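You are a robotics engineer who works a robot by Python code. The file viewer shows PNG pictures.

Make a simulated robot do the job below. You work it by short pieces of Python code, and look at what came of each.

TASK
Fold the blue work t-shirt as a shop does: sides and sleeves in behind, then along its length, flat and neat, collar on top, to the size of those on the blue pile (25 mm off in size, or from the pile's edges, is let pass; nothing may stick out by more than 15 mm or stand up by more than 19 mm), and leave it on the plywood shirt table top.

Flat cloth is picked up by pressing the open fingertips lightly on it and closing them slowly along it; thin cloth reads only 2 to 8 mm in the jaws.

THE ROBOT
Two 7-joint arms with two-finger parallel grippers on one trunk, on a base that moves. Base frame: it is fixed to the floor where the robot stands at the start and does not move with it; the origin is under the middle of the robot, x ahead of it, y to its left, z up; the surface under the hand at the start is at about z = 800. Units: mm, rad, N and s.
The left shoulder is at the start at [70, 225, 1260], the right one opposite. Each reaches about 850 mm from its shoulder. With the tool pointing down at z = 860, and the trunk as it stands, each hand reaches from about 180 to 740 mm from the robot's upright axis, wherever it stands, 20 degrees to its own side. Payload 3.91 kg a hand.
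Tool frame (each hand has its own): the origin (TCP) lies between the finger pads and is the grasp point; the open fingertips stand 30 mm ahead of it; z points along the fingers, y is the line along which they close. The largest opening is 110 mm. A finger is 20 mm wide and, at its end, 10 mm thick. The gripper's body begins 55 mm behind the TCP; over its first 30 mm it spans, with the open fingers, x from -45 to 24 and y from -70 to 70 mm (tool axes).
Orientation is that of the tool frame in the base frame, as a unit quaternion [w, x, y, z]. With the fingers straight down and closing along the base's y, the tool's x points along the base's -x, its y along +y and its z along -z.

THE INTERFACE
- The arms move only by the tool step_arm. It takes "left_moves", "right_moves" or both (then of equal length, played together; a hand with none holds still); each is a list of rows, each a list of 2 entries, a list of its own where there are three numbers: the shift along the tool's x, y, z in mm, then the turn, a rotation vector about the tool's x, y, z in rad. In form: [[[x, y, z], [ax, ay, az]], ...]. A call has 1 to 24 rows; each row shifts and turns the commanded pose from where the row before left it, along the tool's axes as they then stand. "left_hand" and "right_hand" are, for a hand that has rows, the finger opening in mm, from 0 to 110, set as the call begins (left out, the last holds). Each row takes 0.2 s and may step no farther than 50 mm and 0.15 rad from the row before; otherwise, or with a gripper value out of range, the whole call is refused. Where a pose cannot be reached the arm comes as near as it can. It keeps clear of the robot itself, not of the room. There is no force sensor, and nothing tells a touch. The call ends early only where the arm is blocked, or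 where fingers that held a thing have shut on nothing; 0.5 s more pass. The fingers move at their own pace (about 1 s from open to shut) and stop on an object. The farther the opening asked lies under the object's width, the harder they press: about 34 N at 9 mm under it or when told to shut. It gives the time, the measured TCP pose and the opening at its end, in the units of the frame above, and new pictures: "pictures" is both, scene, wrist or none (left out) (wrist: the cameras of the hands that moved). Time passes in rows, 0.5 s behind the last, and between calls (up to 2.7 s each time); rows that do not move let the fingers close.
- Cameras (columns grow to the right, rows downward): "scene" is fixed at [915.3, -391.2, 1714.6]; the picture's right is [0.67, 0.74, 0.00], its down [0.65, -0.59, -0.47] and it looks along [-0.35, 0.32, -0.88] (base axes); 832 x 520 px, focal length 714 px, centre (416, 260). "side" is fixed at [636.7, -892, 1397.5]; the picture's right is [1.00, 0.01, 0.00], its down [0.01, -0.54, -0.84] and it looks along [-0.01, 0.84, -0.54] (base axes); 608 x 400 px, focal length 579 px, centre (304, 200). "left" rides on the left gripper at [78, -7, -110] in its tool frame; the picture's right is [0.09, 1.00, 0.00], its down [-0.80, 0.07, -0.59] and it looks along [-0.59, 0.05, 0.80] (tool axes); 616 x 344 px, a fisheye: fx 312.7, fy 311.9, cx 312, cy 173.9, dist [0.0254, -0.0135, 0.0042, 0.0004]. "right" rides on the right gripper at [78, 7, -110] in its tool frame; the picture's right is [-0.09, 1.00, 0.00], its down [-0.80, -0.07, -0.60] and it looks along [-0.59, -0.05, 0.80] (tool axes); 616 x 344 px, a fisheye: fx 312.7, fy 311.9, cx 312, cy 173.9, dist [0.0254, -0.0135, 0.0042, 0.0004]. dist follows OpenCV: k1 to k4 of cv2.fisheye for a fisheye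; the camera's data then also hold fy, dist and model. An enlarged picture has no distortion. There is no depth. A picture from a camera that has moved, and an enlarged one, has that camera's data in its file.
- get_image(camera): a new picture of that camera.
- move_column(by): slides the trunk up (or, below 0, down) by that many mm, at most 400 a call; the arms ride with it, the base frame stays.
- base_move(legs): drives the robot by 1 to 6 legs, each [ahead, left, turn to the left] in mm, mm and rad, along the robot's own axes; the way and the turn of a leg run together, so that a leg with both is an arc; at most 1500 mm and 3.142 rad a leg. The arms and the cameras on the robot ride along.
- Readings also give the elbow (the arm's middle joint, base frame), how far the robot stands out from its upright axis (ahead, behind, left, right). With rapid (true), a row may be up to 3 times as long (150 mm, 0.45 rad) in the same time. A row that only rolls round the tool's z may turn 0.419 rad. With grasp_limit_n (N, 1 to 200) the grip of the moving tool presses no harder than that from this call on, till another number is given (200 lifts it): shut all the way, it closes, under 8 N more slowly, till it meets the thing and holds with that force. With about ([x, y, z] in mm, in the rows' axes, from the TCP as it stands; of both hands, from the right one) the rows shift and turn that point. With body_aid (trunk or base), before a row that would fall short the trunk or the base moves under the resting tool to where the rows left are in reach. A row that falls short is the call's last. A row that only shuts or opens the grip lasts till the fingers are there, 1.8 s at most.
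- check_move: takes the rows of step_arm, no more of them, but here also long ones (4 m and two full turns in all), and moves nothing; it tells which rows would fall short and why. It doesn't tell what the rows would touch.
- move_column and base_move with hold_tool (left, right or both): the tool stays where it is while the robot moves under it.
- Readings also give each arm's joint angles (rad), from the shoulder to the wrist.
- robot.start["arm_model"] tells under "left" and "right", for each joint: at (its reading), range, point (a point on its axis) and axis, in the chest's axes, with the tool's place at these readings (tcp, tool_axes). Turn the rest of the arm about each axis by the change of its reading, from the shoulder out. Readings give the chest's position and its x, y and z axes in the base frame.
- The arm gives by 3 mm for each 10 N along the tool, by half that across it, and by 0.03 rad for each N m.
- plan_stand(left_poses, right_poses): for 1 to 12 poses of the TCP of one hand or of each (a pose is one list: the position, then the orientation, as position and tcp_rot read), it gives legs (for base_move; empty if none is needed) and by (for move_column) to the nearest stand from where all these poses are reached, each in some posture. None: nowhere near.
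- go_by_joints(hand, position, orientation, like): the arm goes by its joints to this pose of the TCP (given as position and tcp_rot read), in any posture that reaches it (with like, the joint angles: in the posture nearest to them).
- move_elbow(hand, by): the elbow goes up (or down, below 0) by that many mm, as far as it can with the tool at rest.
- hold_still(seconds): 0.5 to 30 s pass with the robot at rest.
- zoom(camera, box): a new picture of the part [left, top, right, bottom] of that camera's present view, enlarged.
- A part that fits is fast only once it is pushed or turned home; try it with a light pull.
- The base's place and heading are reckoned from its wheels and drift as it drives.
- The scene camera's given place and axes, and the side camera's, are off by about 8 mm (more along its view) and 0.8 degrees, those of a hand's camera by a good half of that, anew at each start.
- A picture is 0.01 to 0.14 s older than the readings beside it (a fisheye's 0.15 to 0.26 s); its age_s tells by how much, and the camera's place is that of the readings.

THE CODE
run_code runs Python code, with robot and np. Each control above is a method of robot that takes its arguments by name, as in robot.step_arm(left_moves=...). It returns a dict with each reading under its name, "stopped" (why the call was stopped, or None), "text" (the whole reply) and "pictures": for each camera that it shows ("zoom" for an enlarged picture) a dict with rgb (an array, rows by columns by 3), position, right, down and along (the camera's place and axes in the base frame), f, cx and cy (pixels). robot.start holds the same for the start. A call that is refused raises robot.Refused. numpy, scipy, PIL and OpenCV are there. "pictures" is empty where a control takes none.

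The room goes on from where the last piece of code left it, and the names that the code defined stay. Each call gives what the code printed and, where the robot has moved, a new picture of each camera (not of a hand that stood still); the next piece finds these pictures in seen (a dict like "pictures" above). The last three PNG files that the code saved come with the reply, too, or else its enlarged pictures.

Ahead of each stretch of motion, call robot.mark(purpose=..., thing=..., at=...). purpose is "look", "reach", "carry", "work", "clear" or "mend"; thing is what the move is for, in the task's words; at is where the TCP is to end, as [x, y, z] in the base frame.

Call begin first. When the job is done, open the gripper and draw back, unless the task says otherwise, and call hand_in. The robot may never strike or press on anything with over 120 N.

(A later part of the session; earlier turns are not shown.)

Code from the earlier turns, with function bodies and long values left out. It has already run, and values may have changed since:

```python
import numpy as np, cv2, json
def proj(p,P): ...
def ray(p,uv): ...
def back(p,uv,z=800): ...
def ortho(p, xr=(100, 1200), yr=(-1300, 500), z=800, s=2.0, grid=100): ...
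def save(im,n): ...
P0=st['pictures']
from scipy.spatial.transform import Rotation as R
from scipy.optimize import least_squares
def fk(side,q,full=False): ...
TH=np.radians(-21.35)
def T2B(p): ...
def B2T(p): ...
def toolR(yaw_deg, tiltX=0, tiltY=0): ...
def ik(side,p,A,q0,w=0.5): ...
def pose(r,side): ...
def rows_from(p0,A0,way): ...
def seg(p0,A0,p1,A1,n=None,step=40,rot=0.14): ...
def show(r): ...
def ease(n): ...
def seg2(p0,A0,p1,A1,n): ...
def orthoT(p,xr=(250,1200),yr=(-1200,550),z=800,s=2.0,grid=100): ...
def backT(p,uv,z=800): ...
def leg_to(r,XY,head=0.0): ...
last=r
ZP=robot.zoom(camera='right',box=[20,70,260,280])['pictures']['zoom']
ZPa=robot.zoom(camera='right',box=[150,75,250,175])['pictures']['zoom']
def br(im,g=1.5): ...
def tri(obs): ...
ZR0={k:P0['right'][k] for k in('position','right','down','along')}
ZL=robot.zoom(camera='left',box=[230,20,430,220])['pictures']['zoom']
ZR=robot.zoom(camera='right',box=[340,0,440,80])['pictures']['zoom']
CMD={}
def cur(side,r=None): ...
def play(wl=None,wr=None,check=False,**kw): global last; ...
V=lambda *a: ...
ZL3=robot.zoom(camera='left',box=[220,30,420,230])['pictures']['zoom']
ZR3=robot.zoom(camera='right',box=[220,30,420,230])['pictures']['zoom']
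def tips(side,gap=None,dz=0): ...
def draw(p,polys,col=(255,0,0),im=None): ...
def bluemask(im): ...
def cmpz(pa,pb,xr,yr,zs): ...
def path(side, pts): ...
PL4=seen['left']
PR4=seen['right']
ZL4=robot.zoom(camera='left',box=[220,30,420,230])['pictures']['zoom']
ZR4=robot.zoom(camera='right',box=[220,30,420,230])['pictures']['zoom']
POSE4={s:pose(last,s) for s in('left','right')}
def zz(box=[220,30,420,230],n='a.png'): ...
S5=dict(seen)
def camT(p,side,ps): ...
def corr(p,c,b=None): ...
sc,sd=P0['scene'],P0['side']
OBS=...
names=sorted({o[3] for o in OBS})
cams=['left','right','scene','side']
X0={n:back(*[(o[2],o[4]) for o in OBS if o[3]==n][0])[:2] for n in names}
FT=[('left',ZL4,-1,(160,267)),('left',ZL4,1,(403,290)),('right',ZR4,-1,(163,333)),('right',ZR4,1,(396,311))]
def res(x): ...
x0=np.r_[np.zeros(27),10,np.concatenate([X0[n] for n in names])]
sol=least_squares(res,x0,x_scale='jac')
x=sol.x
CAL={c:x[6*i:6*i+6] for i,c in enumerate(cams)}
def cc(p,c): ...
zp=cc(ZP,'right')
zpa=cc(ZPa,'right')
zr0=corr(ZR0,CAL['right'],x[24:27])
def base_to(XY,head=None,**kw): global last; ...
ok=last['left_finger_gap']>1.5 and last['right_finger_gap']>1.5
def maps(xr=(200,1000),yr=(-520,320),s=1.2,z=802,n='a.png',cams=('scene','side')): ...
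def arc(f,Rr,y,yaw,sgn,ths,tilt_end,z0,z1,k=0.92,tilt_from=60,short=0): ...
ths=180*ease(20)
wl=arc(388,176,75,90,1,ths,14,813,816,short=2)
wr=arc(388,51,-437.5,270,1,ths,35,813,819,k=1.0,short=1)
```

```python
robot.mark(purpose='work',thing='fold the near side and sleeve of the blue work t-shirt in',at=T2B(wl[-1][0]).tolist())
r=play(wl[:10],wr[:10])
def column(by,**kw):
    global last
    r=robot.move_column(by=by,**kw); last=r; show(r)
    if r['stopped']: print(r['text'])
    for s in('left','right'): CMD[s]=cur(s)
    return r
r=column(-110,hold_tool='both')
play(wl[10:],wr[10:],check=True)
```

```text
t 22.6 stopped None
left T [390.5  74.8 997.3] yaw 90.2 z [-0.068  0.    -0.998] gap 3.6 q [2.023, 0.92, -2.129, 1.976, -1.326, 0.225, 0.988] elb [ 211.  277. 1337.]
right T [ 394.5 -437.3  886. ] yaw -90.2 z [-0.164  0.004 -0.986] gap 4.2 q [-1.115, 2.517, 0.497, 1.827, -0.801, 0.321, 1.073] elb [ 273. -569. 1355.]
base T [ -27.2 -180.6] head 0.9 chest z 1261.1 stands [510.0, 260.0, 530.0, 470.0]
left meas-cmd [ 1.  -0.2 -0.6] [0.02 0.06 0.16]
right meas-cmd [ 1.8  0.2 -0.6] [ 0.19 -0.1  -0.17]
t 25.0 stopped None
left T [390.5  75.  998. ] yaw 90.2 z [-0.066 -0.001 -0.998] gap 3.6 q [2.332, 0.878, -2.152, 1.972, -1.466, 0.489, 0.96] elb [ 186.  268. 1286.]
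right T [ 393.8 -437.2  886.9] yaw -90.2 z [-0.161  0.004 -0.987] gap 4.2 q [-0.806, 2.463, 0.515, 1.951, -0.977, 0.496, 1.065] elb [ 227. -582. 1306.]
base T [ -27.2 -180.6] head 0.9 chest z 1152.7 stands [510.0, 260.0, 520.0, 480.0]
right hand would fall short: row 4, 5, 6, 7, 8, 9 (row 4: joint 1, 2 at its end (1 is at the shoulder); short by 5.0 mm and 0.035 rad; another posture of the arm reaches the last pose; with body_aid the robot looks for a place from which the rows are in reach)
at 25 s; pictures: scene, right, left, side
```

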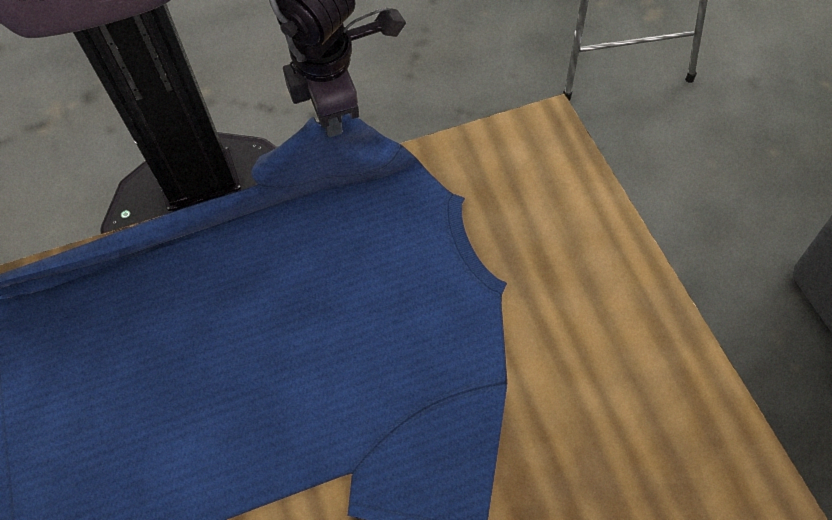

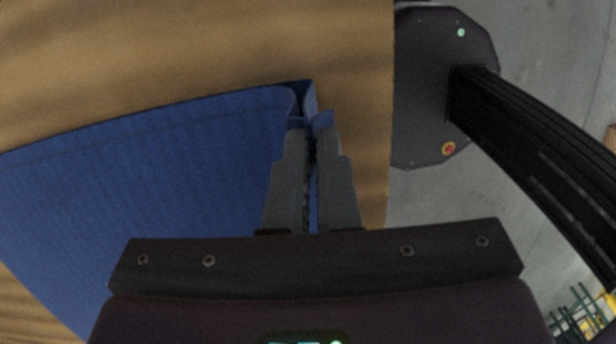

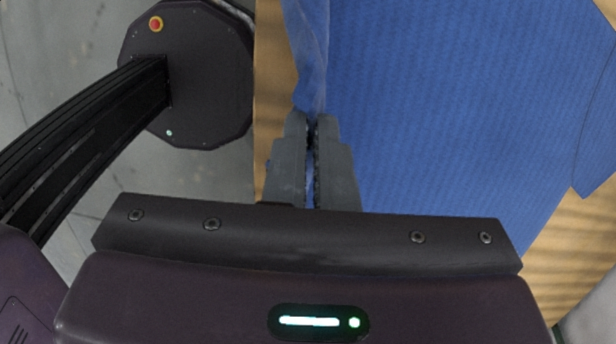

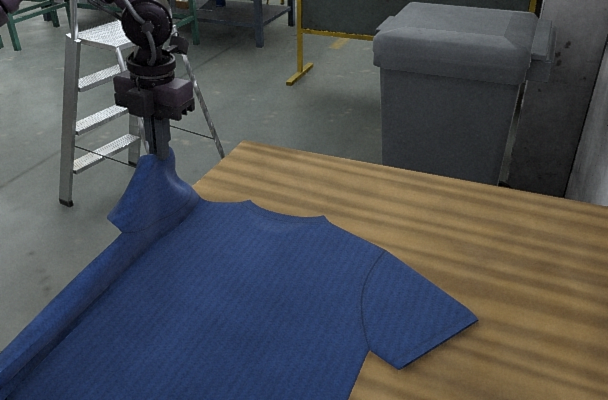

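```python
def ikpath(side,way,baseXY,cz,q=None,head=0):
    q=np.array(last[side+'_joint angles']) if q is None else q; es=[]
    Rz=R.from_euler('z',np.radians(head)).as_matrix()
    for p,A in way:
        q,e=ik(side,Rz.T@(p-V(baseXY[0],baseXY[1],cz))-V(5,0,0),Rz.T@A,q); es.append(int(round(e)))
    return es,q
wl2=arc(388,176,75,90,1,ths,30,813,818,short=2)
for bx in(-27,60,120,170,230):
    for cz in(1152,1100):
        print(bx,cz,'L',ikpath('left',wl2[12:],(bx,-180),cz)[0],'R',ikpath('right',wr[12:],(bx,-180),cz)[0])
z=robot.zoom(camera='side',box=[40,100,300,300]); save(br(z['pictures']['zoom']['rgb'],1.3),'a.png')
pl=cc(seen['left'],'left'); psc=cc(seen['scene'],'scene')
for zt in(880,920,960,1000): print(zt,backT(psc,[(0,28),(40,37),(100,27),(168,2)],zt).round(0).tolist())
```

```text
-27 1152 L [0, 6, 23, 38, 50, 59, 61, 61] R [0, 17, 32, 47, 59, 70, 74, 75]
-27 1100 L [8, 23, 37, 50, 60, 68, 68, 66] R [0, 13, 27, 39, 50, 60, 62, 62]
60 1152 L [0, 0, 0, 0, 1, 9, 10, 8] R [0, 0, 0, 0, 8, 18, 22, 24]
60 1100 L [0, 0, 0, 8, 16, 21, 20, 17] R [0, 0, 0, 0, 0, 9, 10, 10]
120 1152 L [0, 0, 0, 0, 0, 0, 0, 0] R [0, 0, 0, 0, 0, 0, 0, 0]
120 1100 L [0, 0, 0, 0, 0, 0, 0, 0] R [0, 0, 0, 0, 0, 0, 0, 0]
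170 1152 L [0, 0, 0, 0, 0, 0, 0, 0] R [0, 0, 0, 0, 0, 0, 0, 0]
170 1100 L [0, 0, 0, 0, 0, 0, 0, 0] R [0, 0, 0, 0, 0, 0, 0, 0]
230 1152 L [0, 0, 0, 0, 0, 0, 0, 0] R [22, 4, 0, 0, 0, 0, 0, 0]
230 1100 L [0, 0, 0, 0, 0, 0, 0, 0] R [37, 20, 4, 0, 0, 0, 0, 0]
880 [[-69.0, -353.0, 880.0], [-25.0, -295.0, 880.0], [-13.0, -201.0, 880.0], [-30.0, -87.0, 880.0]]
920 [[-18.0, -338.0, 920.0], [24.0, -282.0, 920.0], [36.0, -193.0, 920.0], [19.0, -85.0, 920.0]]
960 [[33.0, -322.0, 960.0], [73.0, -269.0, 960.0], [84.0, -185.0, 960.0], [68.0, -82.0, 960.0]]
1000 [[85.0, -307.0, 1000.0], [122.0, -257.0, 1000.0], [133.0, -177.0, 1000.0], [118.0, -79.0, 1000.0]]
at 25 s; pictures: a.png
```

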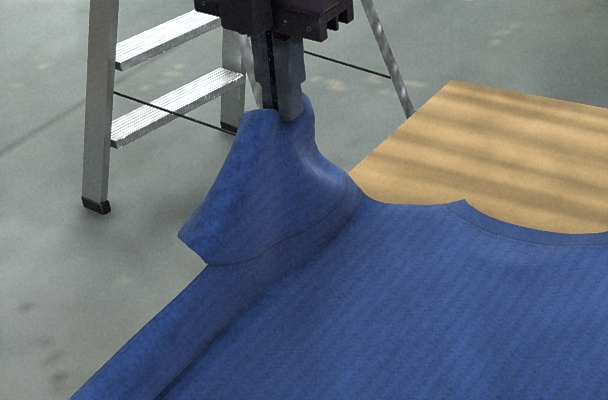

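```python
def tp(tip,yaw,tilt):
    A=toolR(yaw,0,tilt); return (V(*tip)-30*A[:,2],A)
for tip in[(415,-437.5,853),(425,-437.5,846),(431,-437.5,838),(436,-437.5,828)]:
    for tl in(14,18,22,26):
        w=[tp(tip,270,-tl)]
        print(tip,tl,[ikpath('right',w,(bx,-180),1152)[0][0] for bx in(-27,190,205,220,235)])
for i in(12,13,14,15,16):
    print(i,wl[i][0].round(0),[ikpath('left',[wl[i]],(bx,-180),1152)[0][0] for bx in(-27,190,205,220,235)])
print('far',[(bx,ikpath('left',[tp((800,70,850),90,0),tp((874,70,802),90,0)],(bx,-180),1152)[0],ikpath('right',[tp((700,-437,850),270,0),tp((748,-437,802),270,0)],(bx,-180),1152)[0]) for bx in(190,205,220,235)])
print('far end',[(bx,ikpath('left',[tp((560,70,930),90,20),tp((500,70,820),90,30)],(bx,-180),1152)[0],ikpath('right',[tp((625,-437,820),270,35)],(bx,-180),1152)[0]) for bx in(190,205,220,235)])
```

```text
(415, -437.5, 853) 14 [0, 12, 23, 35, 46]
(415, -437.5, 853) 18 [0, 0, 11, 22, 33]
(415, -437.5, 853) 22 [6, 0, 0, 9, 21]
(415, -437.5, 853) 26 [19, 0, 0, 0, 8]
(425, -437.5, 846) 14 [0, 2, 13, 25, 36]
(425, -437.5, 846) 18 [0, 0, 1, 12, 23]
(425, -437.5, 846) 22 [14, 0, 0, 0, 10]
(425, -437.5, 846) 26 [27, 0, 0, 0, 0]
(431, -437.5, 838) 14 [0, 0, 6, 17, 28]
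(431, -437.5, 838) 18 [6, 0, 0, 4, 16]
(431, -437.5, 838) 22 [20, 0, 0, 0, 3]
(431, -437.5, 838) 26 [33, 0, 0, 0, 0]
(436, -437.5, 828) 14 [0, 0, 0, 10, 21]
(436, -437.5, 828) 18 [12, 0, 0, 0, 8]
(436, -437.5, 828) 22 [26, 0, 0, 0, 0]
(436, -437.5, 828) 26 [39, 0, 0, 0, 0]
12 [487.  75. 973.] [0, 0, 1, 14, 26]
13 [513.  75. 956.] [0, 0, 0, 0, 1]
14 [534.  75. 936.] [0, 0, 0, 0, 0]
15 [549.  75. 915.] [0, 0, 0, 0, 0]
16 [560.  75. 895.] [0, 0, 0, 0, 0]
far [(190, [0, 6], [0, 24]), (205, [0, 0], [0, 15]), (220, [0, 0], [0, 6]), (235, [0, 0], [0, 0])]
far end [(190, [13, 48], [0]), (205, [26, 57], [0]), (220, [39, 67], [0]), (235, [52, 75], [4])]
at 25 s; pictures: none, as the robot has not moved
```

```python
def rowarc(f,Rr,y,yaw,sgn,th,tilt,z0,z1,k,short):
    t=np.radians(th); u=th/180
    return tp((f-sgn*(Rr*np.cos(t)+short*u**2),y,z0+(z1-z0)*u+(k*Rr-(z0+z1)/2+806)*np.sin(t)),yaw,-sgn*tilt)
wlA=wl[10:14]
wrA=[rowarc(388,51,-437.5,270,1,th,tl,813,819,1,1) for th,tl in zip(ths[10:14],(12,14,16,17.5))]
play(wlA,wrA,check=True)
robot.mark(purpose='work',thing='fold the near side and sleeve of the blue work t-shirt in',at=T2B(wl[-1][0]).tolist())
r=play(wlA,wrA)
r=base_to((205,-180),hold_tool='both')
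z=robot.zoom(camera='side',box=[40,100,340,330]); save(br(z['pictures']['zoom']['rgb'],1.3),'a.png')
```

```text
every row is in reach
t 26.8 stopped None
left T [512.4  74.4 955.8] yaw 89.8 z [-0.159  0.    -0.987] gap 3.6 q [2.14, 0.44, -2.389, 1.333, -1.299, 0.726, 0.703] elb [ 274.  165. 1289.]
right T [ 431.3 -437.3  875.2] yaw -89.7 z [-0.298 -0.003 -0.954] gap 4.2 q [-1.051, 2.546, 0.689, 1.627, -1.19, 0.632, 0.862] elb [ 271. -559. 1266.]
base T [ -27.2 -180.6] head 0.9 chest z 1152.0 stands [640.0, 260.0, 420.0, 460.0]
left meas-cmd [-0.7 -0.6 -0.2] [-0.01 -0.19 -0.25]
right meas-cmd [-0.3  0.2 -0.6] [-0.07 -0.15  0.35]
leg [232.198  -3.026   0.   ]
t 32.6 stopped None
left T [517.7  76.  955.3] yaw 89.8 z [-0.167  0.003 -0.986] gap 3.6 q [2.449, 1.047, -2.292, 2.349, -1.417, 0.485, 1.141] elb [ 382.  301. 1269.]
right T [ 437.8 -436.4  875.1] yaw -89.6 z [-0.301 -0.004 -0.954] gap 4.2 q [-0.752, 2.002, 0.567, 2.512, -1.295, 0.284, 1.201] elb [ 386. -669. 1239.]
base T [ 206.1 -179.4] head 0.78 chest z 1151.6 stands [400.0, 260.0, 550.0, 570.0]
at 33 s; pictures: scene, right, left, side, a.png
```

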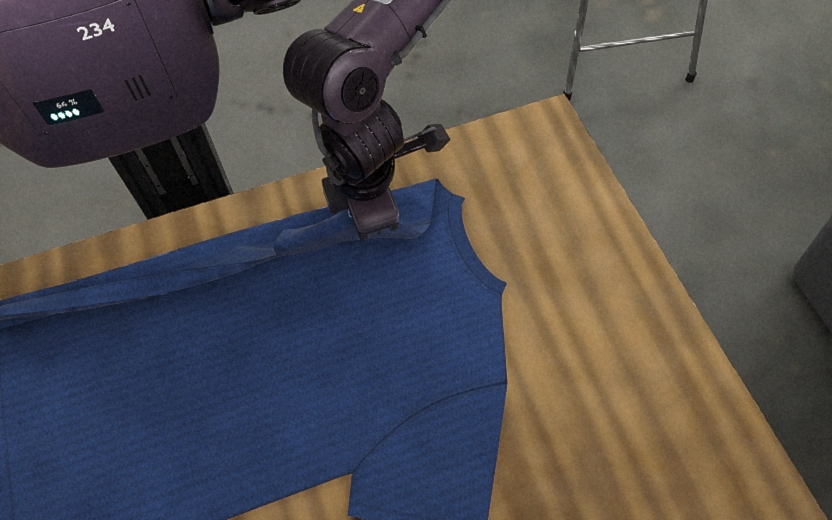

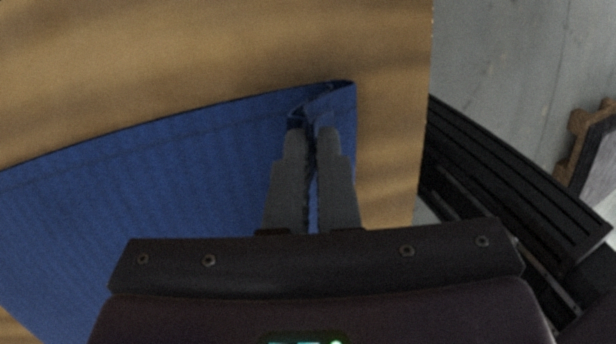

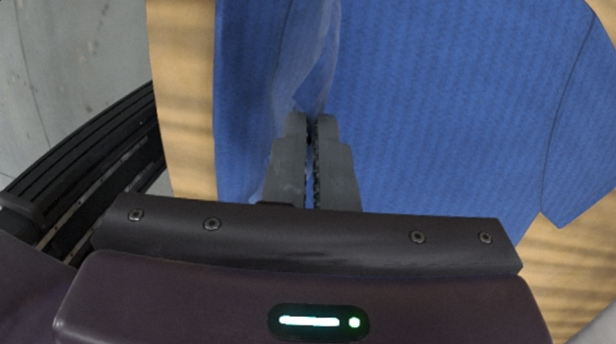

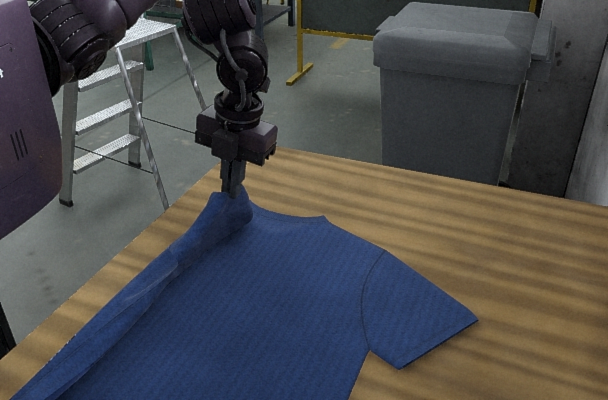

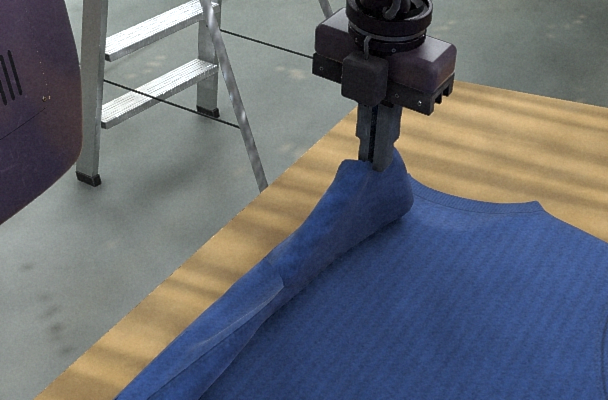

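```python
M=maps(xr=(280,950),cams=('left','right'),n='a.png')
M2=maps(xr=(280,950),n='b.png')
def edgeX(p,ys,x0,x1,z=801):
    out=[]
    for y in ys:
        xs=np.arange(x0,x1,0.5); im=orthoT(p,(x0,x1),(y-4,y+4),z,0.5,0)[::-1].astype(float).mean(1)
        c=(im[:,0]-im[:,2])/(im.sum(1)+1); d=np.abs(np.convolve(c,[1,1,1,0,-1,-1,-1],'same')); d[:4]=0;d[-4:]=0
        out.append(float(xs[np.argmax(d)]+0.5))
    return out
print('left',edgeX(M['left'],[20,60,100],305,345,800),'right',edgeX(M['right'],[-480,-440,-400],305,345,800),'scene',edgeX(M2['scene'],[300,260,-300],305,345,800))
print('left0',edgeX(cc(PL4,'left'),[110,130],305,335,800),'right0',edgeX(cc(PR4,'right'),[-440,-400],305,345,800))
```

```text
left [318.0, 320.0, 320.5] right [321.5, 321.5, 318.0] scene [319.0, 343.0, 320.0]
left0 [319.5, 319.5] right0 [323.5, 320.5]
at 33 s; pictures: a.png, b.png
```

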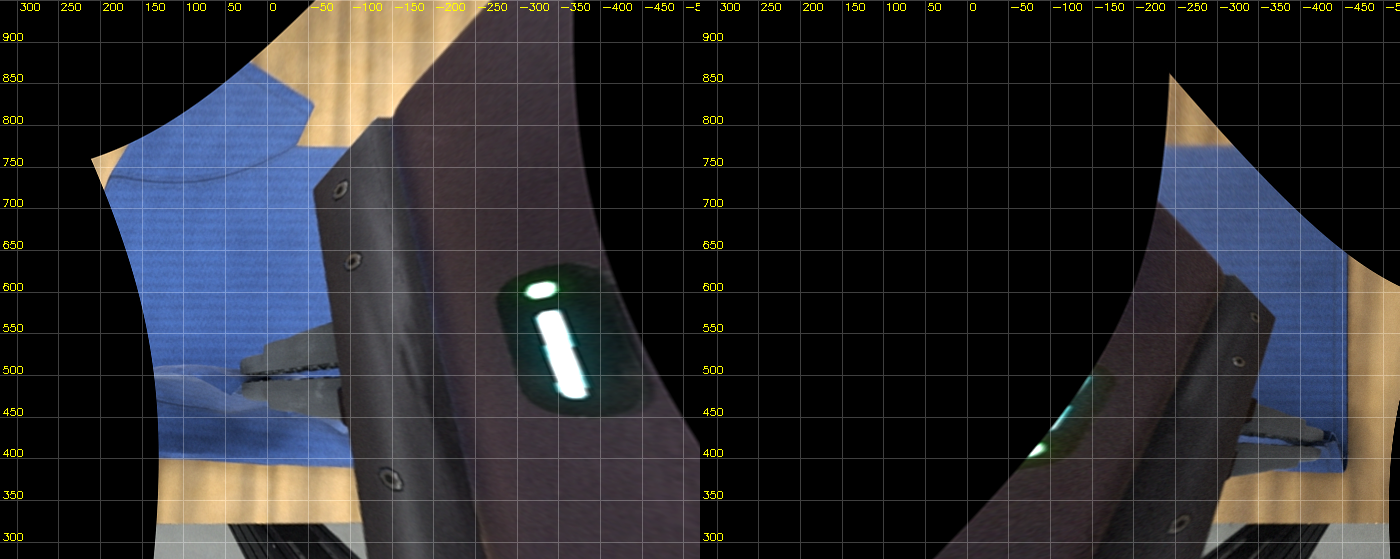

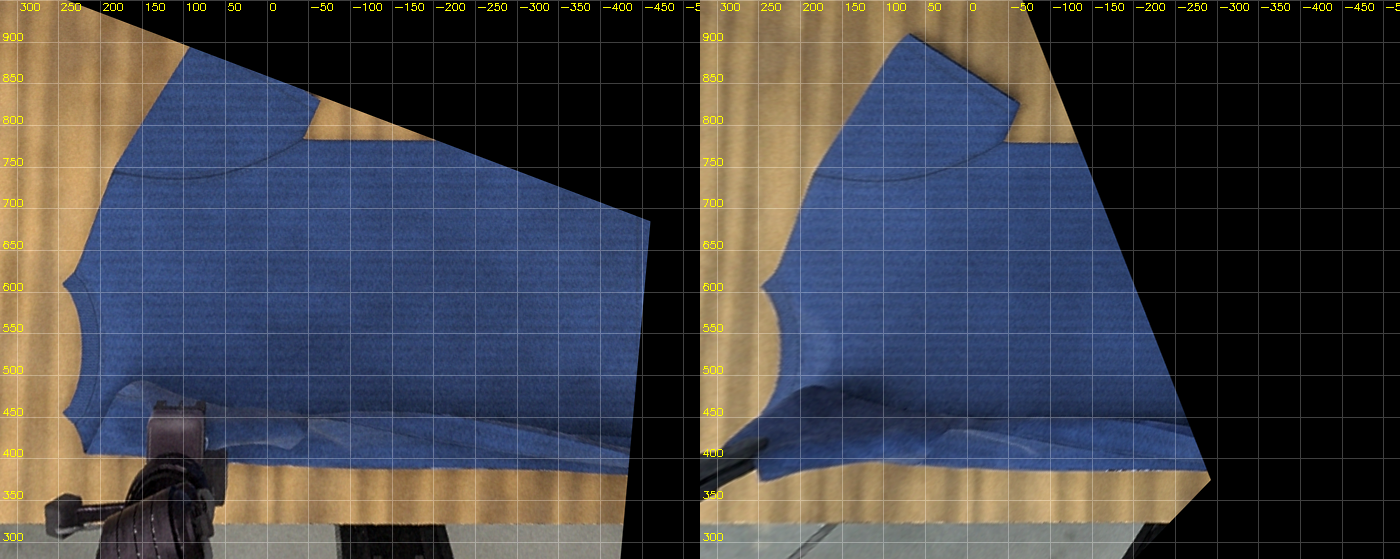

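```python
thB=[143,153,162,169,175,180]
wlB=[rowarc(388,176,75,90,1,th,tl,813,818,0.9,3) for th,tl in zip(thB,(13,17,21,25,28,30))]
wrB=[tp(t,270,-tl) for t,tl in zip([(431,-437.5,842),(434,-437.5,837),(436,-437.5,832),(438,-437.5,827),(439,-437.5,823),(439.5,-437.5,820)],(21,25,29,33,36,38))]
play(wlB,wrB,check=True)
r=play(wlB,wrB)
zz(box=[170,20,450,230])
M2=maps(xr=(280,950),n='b.png',z=806)
```

```text
every row is in reach
t 34.9 stopped None
left T [576.2  75.2 844.1] yaw 90.2 z [-0.499 -0.004 -0.867] gap 3.6 q [1.974, 0.654, -2.386, 1.768, -1.283, 0.639, 0.901] elb [ 500.  222. 1235.]
right T [ 457.3 -437.9  843.9] yaw -89.9 z [-0.615 -0.002 -0.789] gap 4.2 q [-1.019, 2.335, 0.546, 2.155, -1.169, 0.607, 1.073] elb [ 472. -610. 1250.]
base T [ 206.1 -179.4] head 0.78 chest z 1151.6 stands [530.0, 260.0, 480.0, 510.0]
left meas-cmd [0.2 0.2 0.1] [-0.16 -0.1   0.22]
right meas-cmd [-0.7 -0.4  0.3] [-0.07 -0.07  0.1 ]
at 35 s; pictures: scene, right, left, side, a.png, b.png
```

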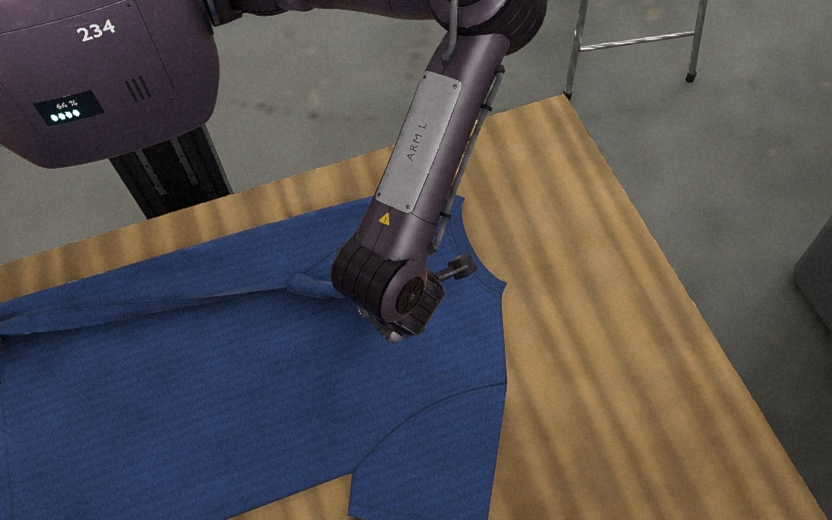

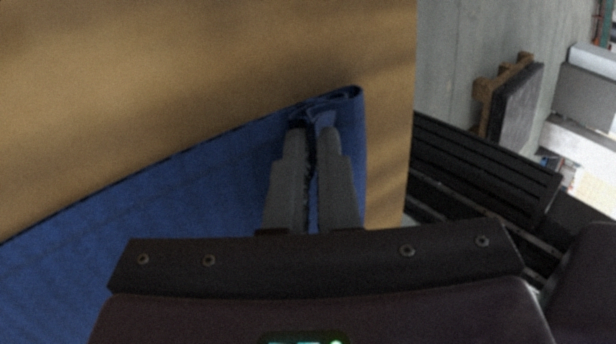

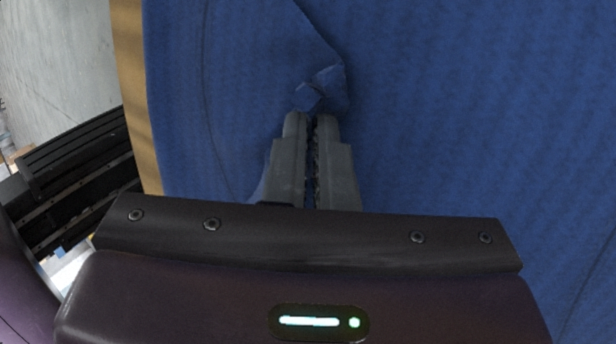

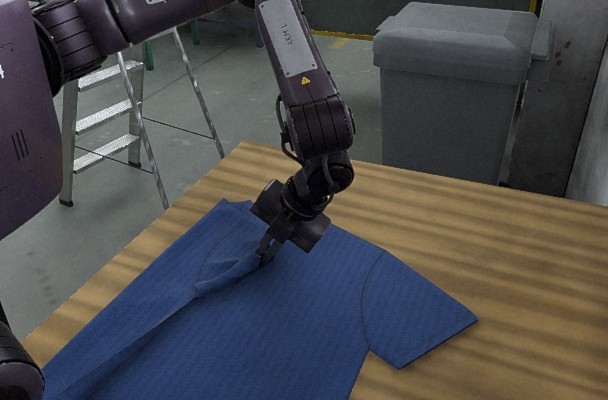

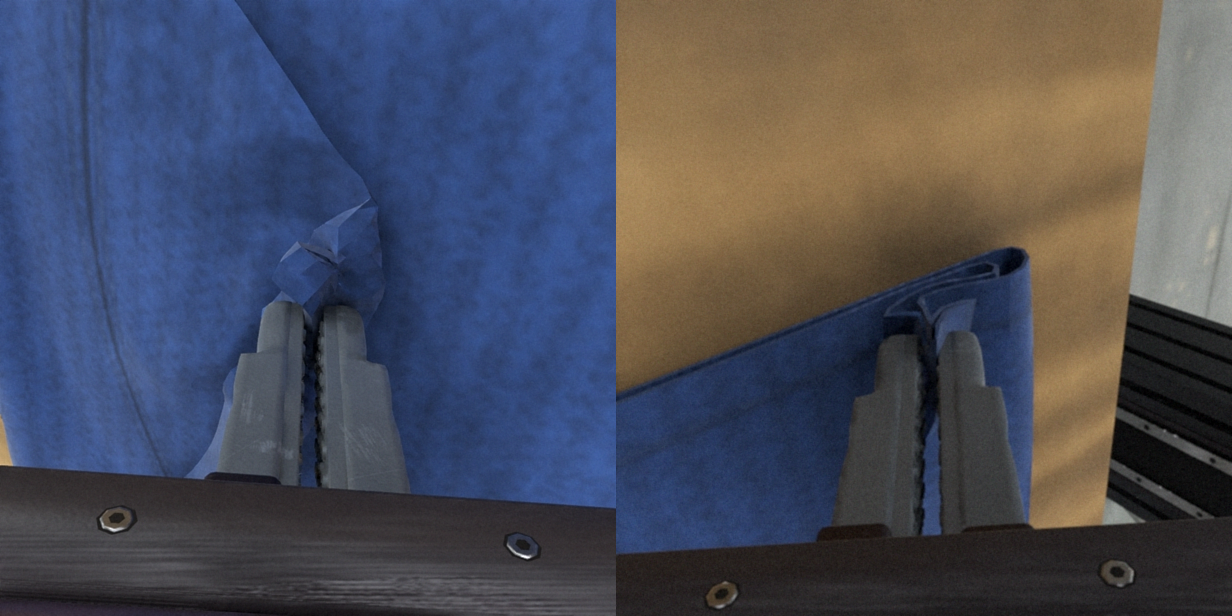

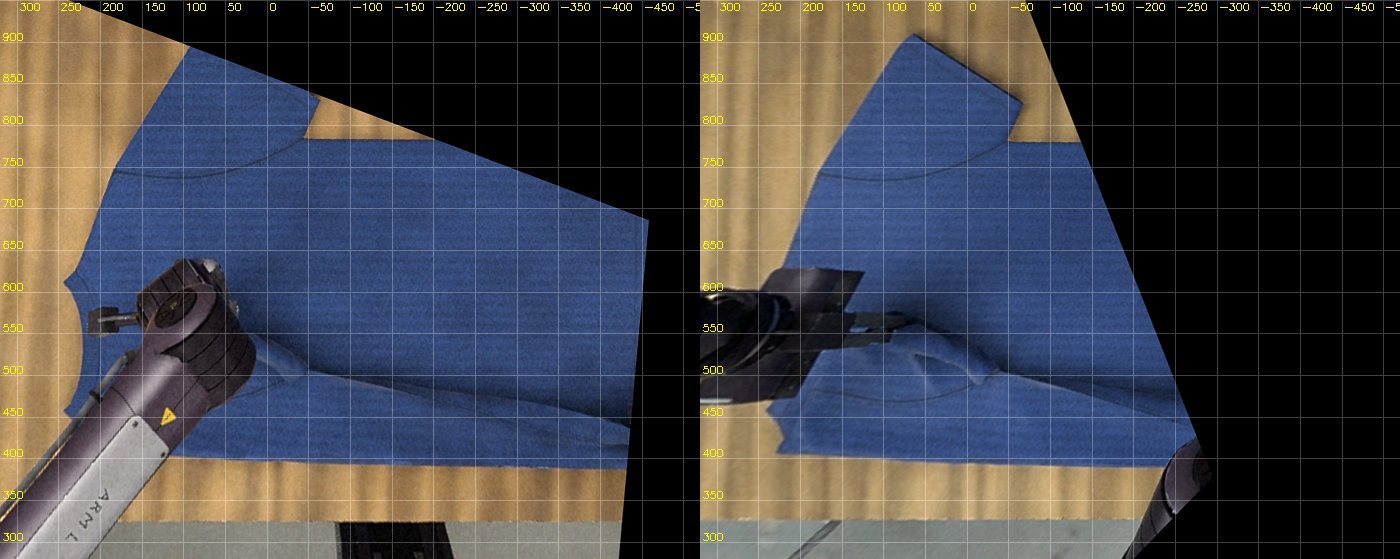

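```python
robot.mark(purpose='work',thing='fold the near side of the blue work t-shirt in',at=T2B(tp((463,-438.5,819),270,-38)[0]).tolist())
r=play(None,[tp(t,270,-38) for t in[(446,-438,822),(454,-438.5,822),(460,-438.5,820.5),(463,-438.5,819)]])
M2=maps(xr=(280,800),n='b.png',z=806,cams=('scene','right'))
print(edgeX(M2['scene'],[200,100,0,-100,-200,-300,-400],360,430,806),edgeX(M2['right'],[-400,-440],360,430,806))
```

```text
t 35.9 stopped None
left T [576.2  75.3 844. ] yaw 90.2 z [-0.499 -0.004 -0.867] gap 3.6 q [1.974, 0.654, -2.386, 1.77, -1.283, 0.639, 0.901] elb [ 500.  222. 1235.]
right T [ 480.8 -438.4  843. ] yaw -89.9 z [-0.615 -0.002 -0.789] gap 4.2 q [-1.037, 2.388, 0.557, 2.07, -1.169, 0.651, 1.035] elb [ 484. -598. 1252.]
base T [ 206.1 -179.4] head 0.78 chest z 1151.6 stands [530.0, 260.0, 480.0, 500.0]
left meas-cmd [0.2 0.3 0. ] [-0.16 -0.1   0.22]
right meas-cmd [-0.7  0.1  0.4] [-0.07 -0.07  0.1 ]
[380.5, 403.5, 398.0, 395.5, 393.5, 395.0, 400.0] [402.5, 405.5]
at 36 s; pictures: scene, right, side, b.png
```

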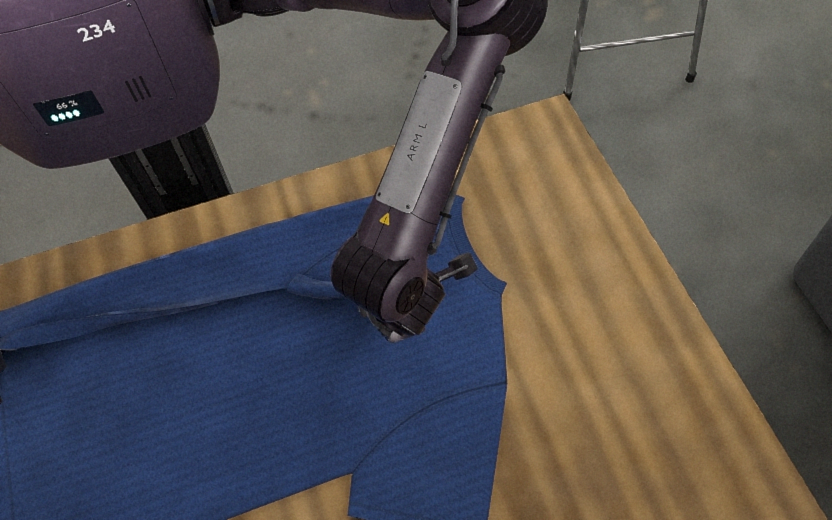

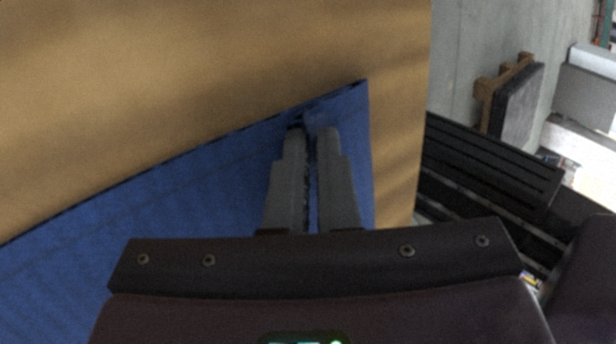

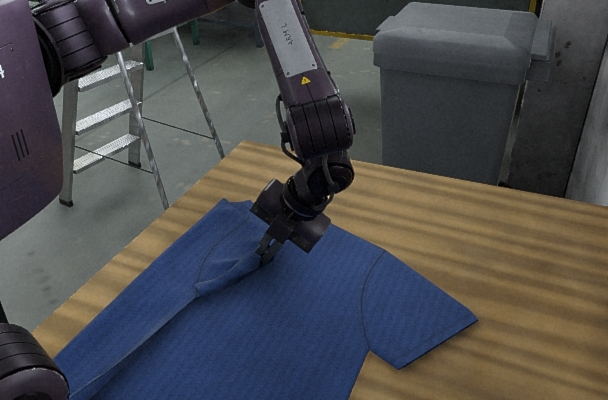

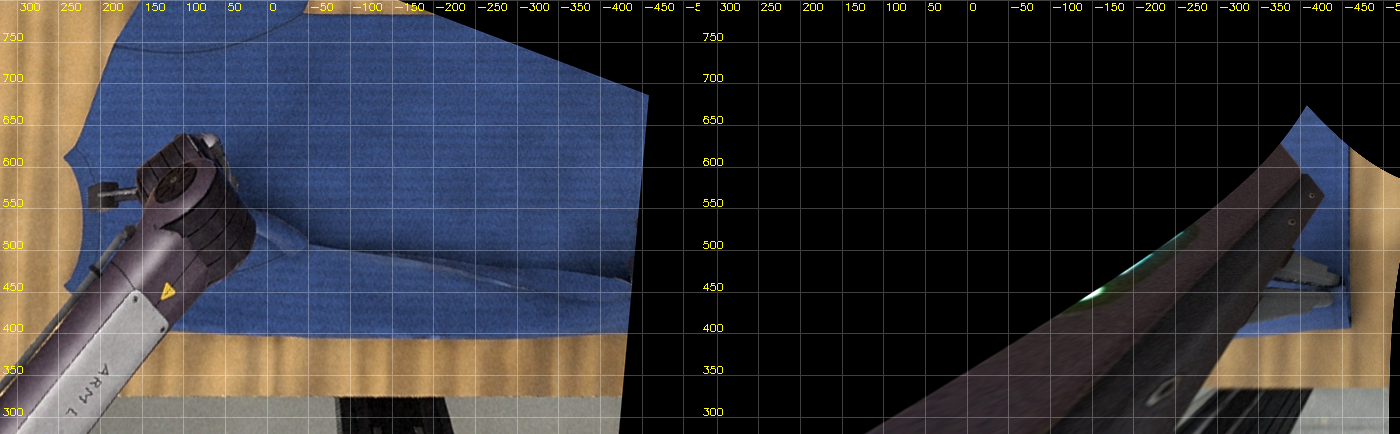

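```python
robot.mark(purpose='clear',thing='near side of the blue work t-shirt',at=T2B([660,75,880]).tolist())
wl=[tp(t,90,-tl) for t,tl in[((561,75,818),30),((561,75,818),30),((566,75,819),30),((580,75,818),28),((598,75,817),25),((616,75,818),21),((634,75,826),16),((652,75,850),10)]]
wr=[tp(t,270,-tl) for t,tl in[((463,-438.5,819),38),((463,-438.5,819),38),((468,-438.5,819.5),37),((482,-438.5,818),34),((500,-438.5,817),30),((518,-438.5,817),25),((536,-438.5,826),19),((554,-438.5,850),12)]]
play(wl,wr,check=True)
r=play(wl,wr,left_hand=22,right_hand=22)
M2=maps(xr=(280,950),n='b.png',z=804)
```

```text
every row is in reach
t 43.5 stopped None
left T [656.1  75.3 880.1] yaw 90.3 z [-0.174 -0.    -0.985] gap 21.6 q [2.066, 0.723, -2.295, 1.77, -1.236, 0.424, 0.929] elb [ 481.  237. 1252.]
right T [ 558.9 -438.2  879.7] yaw -89.9 z [-0.208 -0.002 -0.978] gap 22.2 q [-0.798, 2.262, 0.581, 2.173, -1.131, 0.38, 1.094] elb [ 435. -624. 1280.]
base T [ 206.1 -179.4] head 0.78 chest z 1151.9 stands [550.0, 260.0, 490.0, 530.0]
left meas-cmd [-1.1  0.3  0.6] [ 0.04 -0.01  0.32]
right meas-cmd [-1.3  0.3  0.4] [-0.11  0.03  0.15]
at 44 s; pictures: scene, right, left, side, b.png
```

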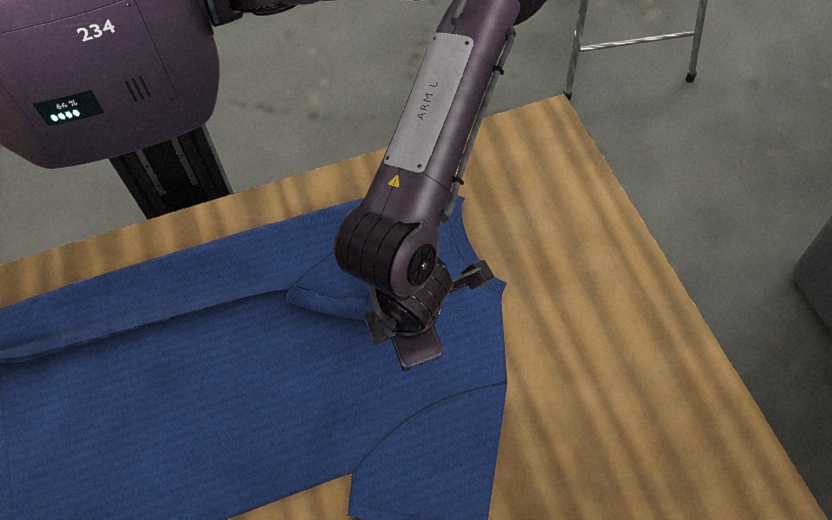

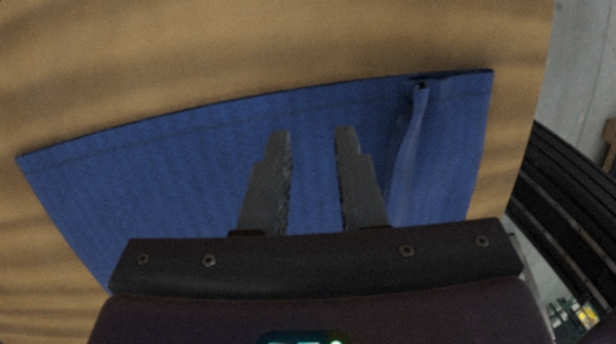

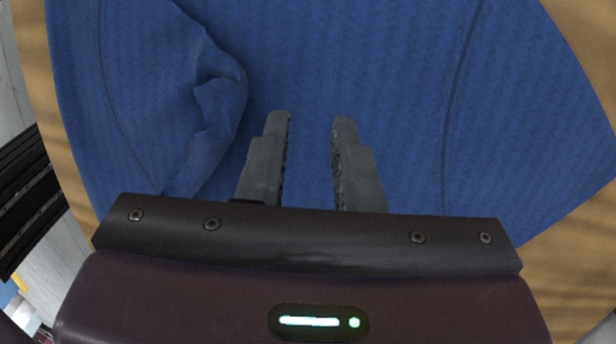

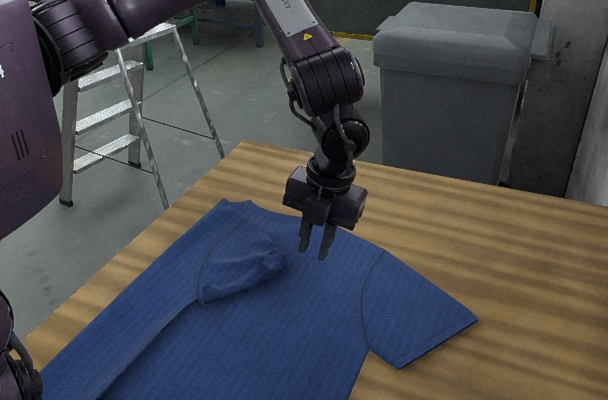

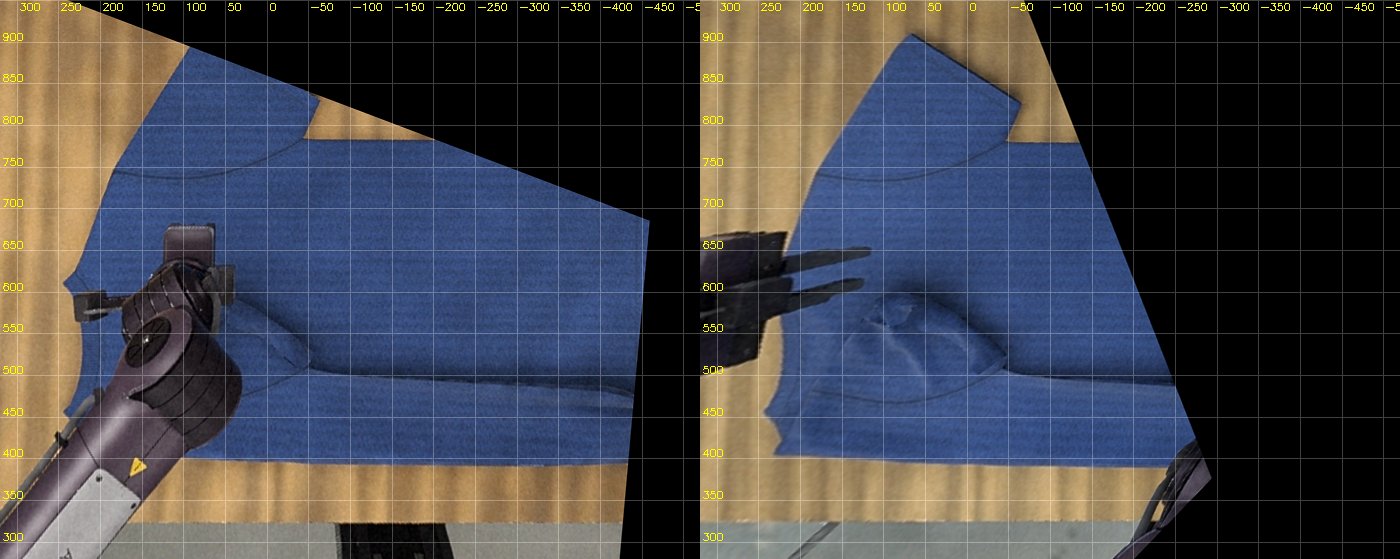

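```python
za=robot.zoom(camera='left',box=[110,10,320,220])['pictures']['zoom']
zb=robot.zoom(camera='right',box=[350,40,530,220])['pictures']['zoom']
zc=robot.zoom(camera='side',box=[170,210,320,320])['pictures']['zoom']
zd=robot.zoom(camera='scene',box=[0,240,400,400])['pictures']['zoom']
save(br(np.hstack([za['rgb'],zb['rgb']]),1.6),'a.png'); save(br(zc['rgb'],1.6),'b.png'); save(br(zd['rgb'],1.6),'c.png')
```

```text
at 44 s; pictures: a.png, b.png, c.png
```

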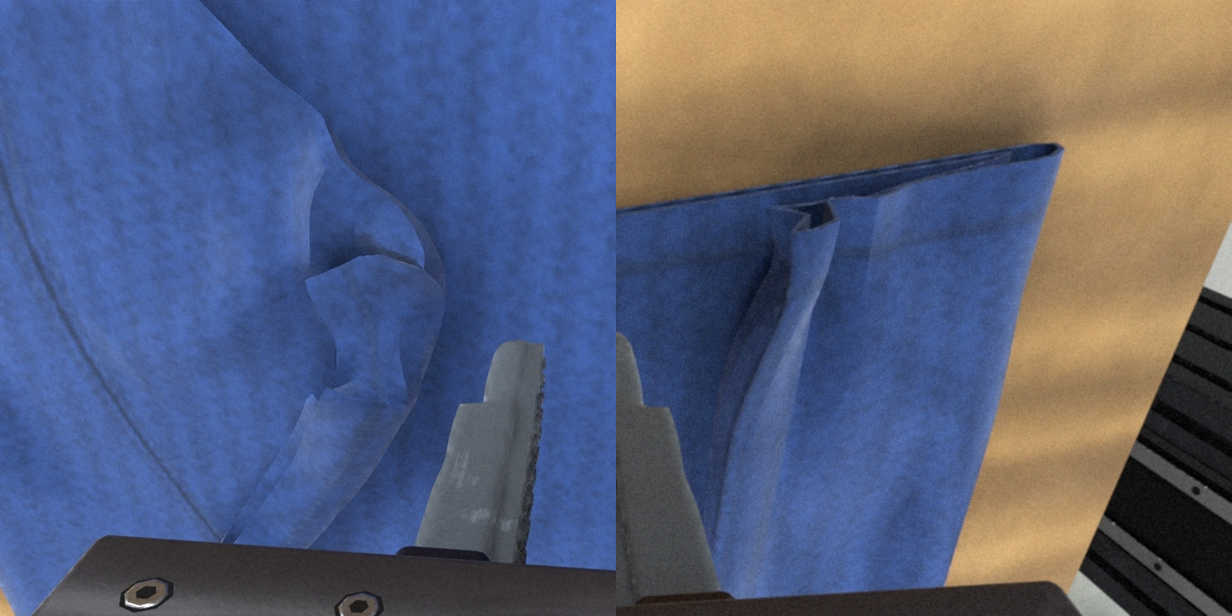

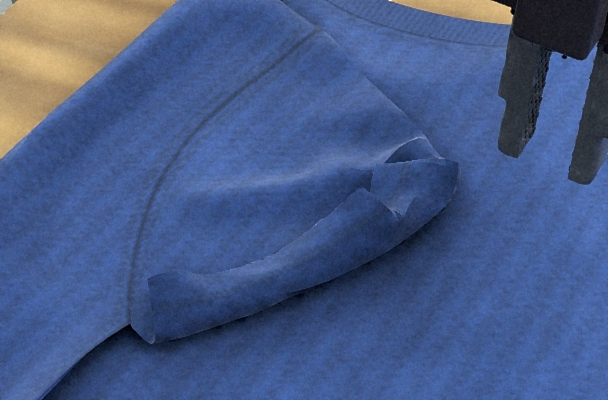

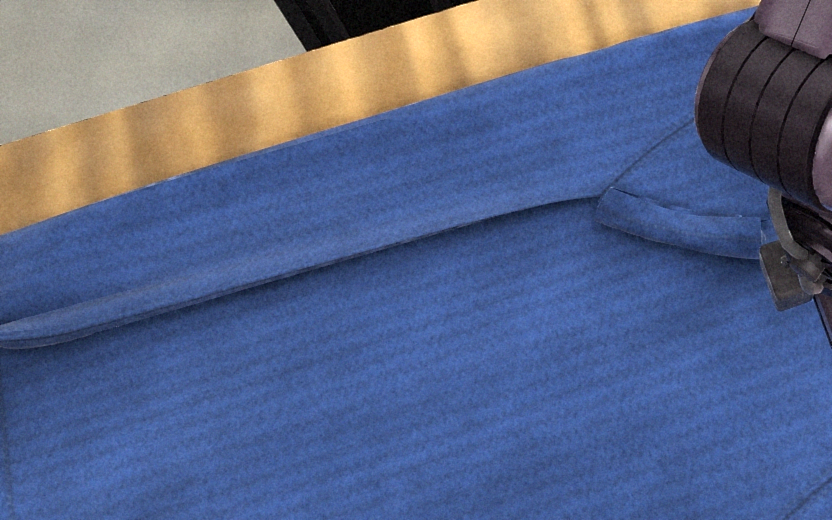

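```python
def onY(p,uv,Y):
    d=B2T(ray(p,uv)); o=B2T(p['position']); t=(Y-o[1])/d[...,1]; return o+t[...,None]*d
zb_=cc(zb,'right'); za_=cc(za,'left'); zc_=cc(zc,'side'); zd_=cc(zd,'scene')
print('hem',backT(zb_,[(5,210),(445,147)],801.5).round(1))
Yh=backT(zb_,(160,190),801.5)[1]
print(Yh,onY(zb_,[(219,200),(217,222),(192,229),(189,214),(159,207),(270,195),(445,148)],Yh).round(1))
print('cuff tip',tri([(za_,(307,281)),(zc_,(371,167))]))
print('cuff notch',tri([(za_,(312,396)),(zc_,(364,187))]))
print('cuff pt',tri([(za_,(404,400)),(zc_,(403,215))]))
print('bottom corner',tri([(zd_,(612,187)),(zc_,(149,277))]))
print('bottom fold',tri([(zd_,(598,222)),(zc_,(152,343))]))
save(np.hstack([br(orthoT(za_,(440,660),(-70,170),815,0.4,20),1.6),br(orthoT(zc_,(440,660),(-70,170),815,0.4,20),1.6)]),'a.png')
save(np.vstack([br(orthoT(cc(seen['right'],'right'),(380,560),(-480,-20),812,0.5,20),1.6),br(orthoT(zd_,(380,560),(-480,-20),812,0.5,20),1.6)]),'b.png')
```

```text
hem [[ 514.6 -455.   801.5]
 [ 390.5 -452.8  801.5]]
-453.68212900406905 [[ 464.1 -453.7  814.8]
 [ 472.  -453.7  827.8]
 [ 479.1 -453.7  829.4]
 [ 475.  -453.7  820.4]
 [ 478.9 -453.7  812.9]
 [ 451.9 -453.7  816.9]
 [ 393.3 -453.7  804.5]]
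cuff tip (array([565.1,  76.6, 816.9]), array([0.3, 0.3]))
cuff notch (array([572.7,  49.3, 829.7]), array([3.2, 3.2]))
cuff pt (array([593.6,  47. , 820.4]), array([1.3, 1.3]))
bottom corner (array([519.6, -37.4, 828.4]), array([0.4, 0.4]))
bottom fold (array([529.6, -53.8, 808.8]), array([1.7, 1.7]))
at 44 s; pictures: a.png, b.png
```

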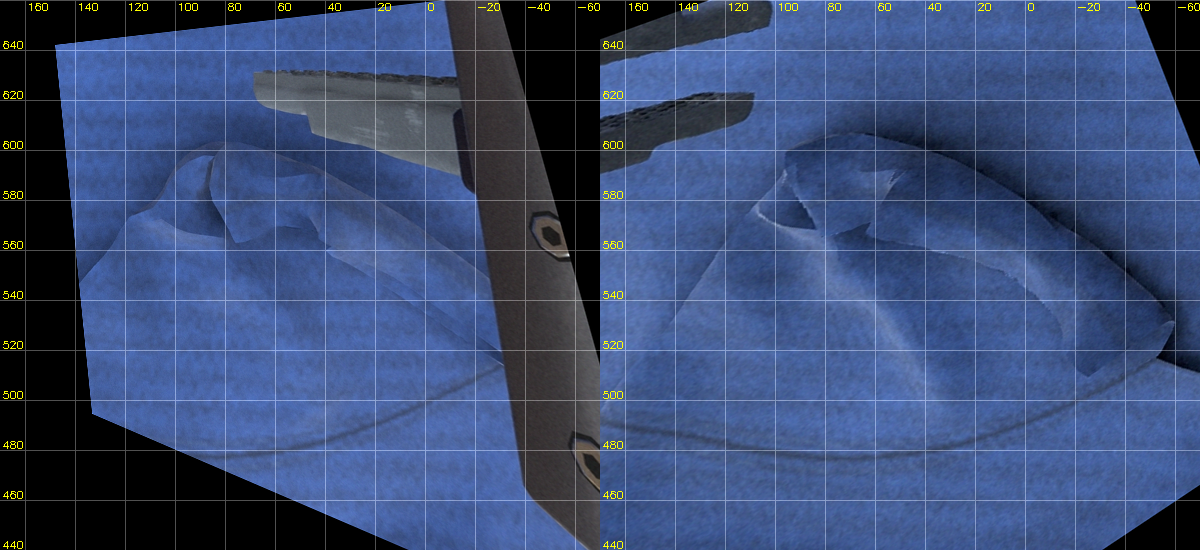

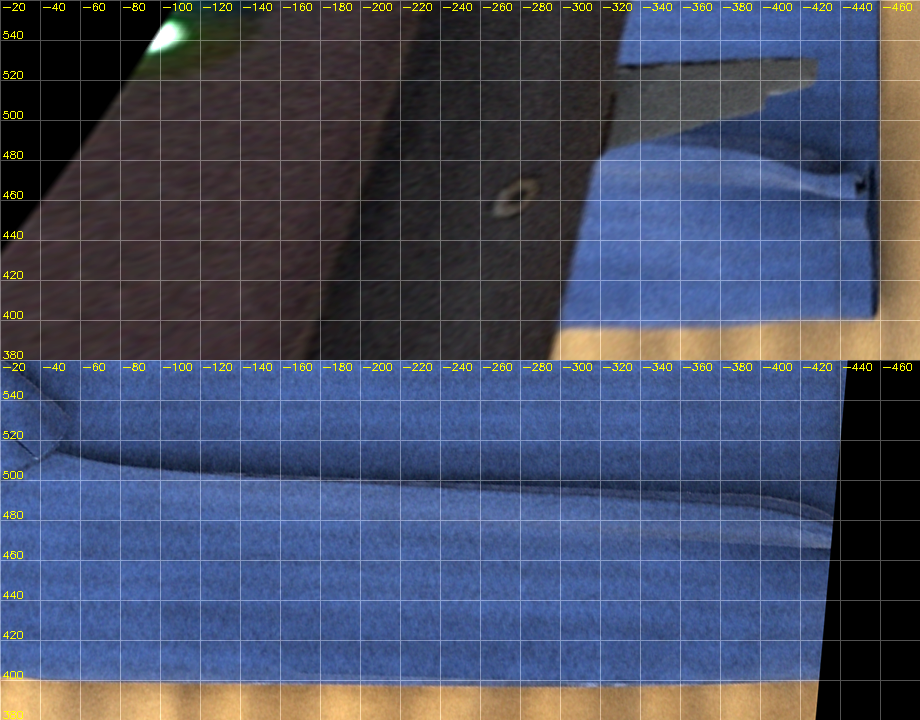

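```python
def tipof(side):
    p,A=CMD[side]; return p+30*A[:,2]
def tpath(side,pts):
    # pts: (tip, yaw, tilt, n)
    p,A=CMD[side]; w=[]
    for tip,yaw,tl,n in pts:
        p1,A1=tp(tip,yaw,tl); w+=seg(p,A,p1,A1,n); p,A=p1,A1
    return w
yw=154.5
wl=tpath('left',[((535,42,848),yw-8,0,8),((523,38,832),yw,0,1),((523,38,812),yw,0,2),((548,26,811),yw,0,2),((575,13,808.5),yw,0,3),((600,1,807),yw,0,3),((630,-13,807),yw,0,3),((650,-18,828),yw,0,2)])
wr=tpath('right',[((486,-429,848),270,0,8),((480,-428,834),270,0,1),((480,-428,815),270,0,2),((497,-428,811),270,0,2),((517,-428,807.5),270,0,3),((537,-428,806.5),270,0,3),((558,-428,806.5),270,0,3),((580,-430,828),270,0,2)])
play(wl,wr,check=True)
```

```text
right hand would fall short: row 8 (row 8: joint 4 at its end (1 is at the shoulder); short by 8.0 mm and 0.017 rad; another posture of the arm reaches the last pose; with body_aid the robot looks for a place from which the rows are in reach)
at 44 s; pictures: scene, side
```

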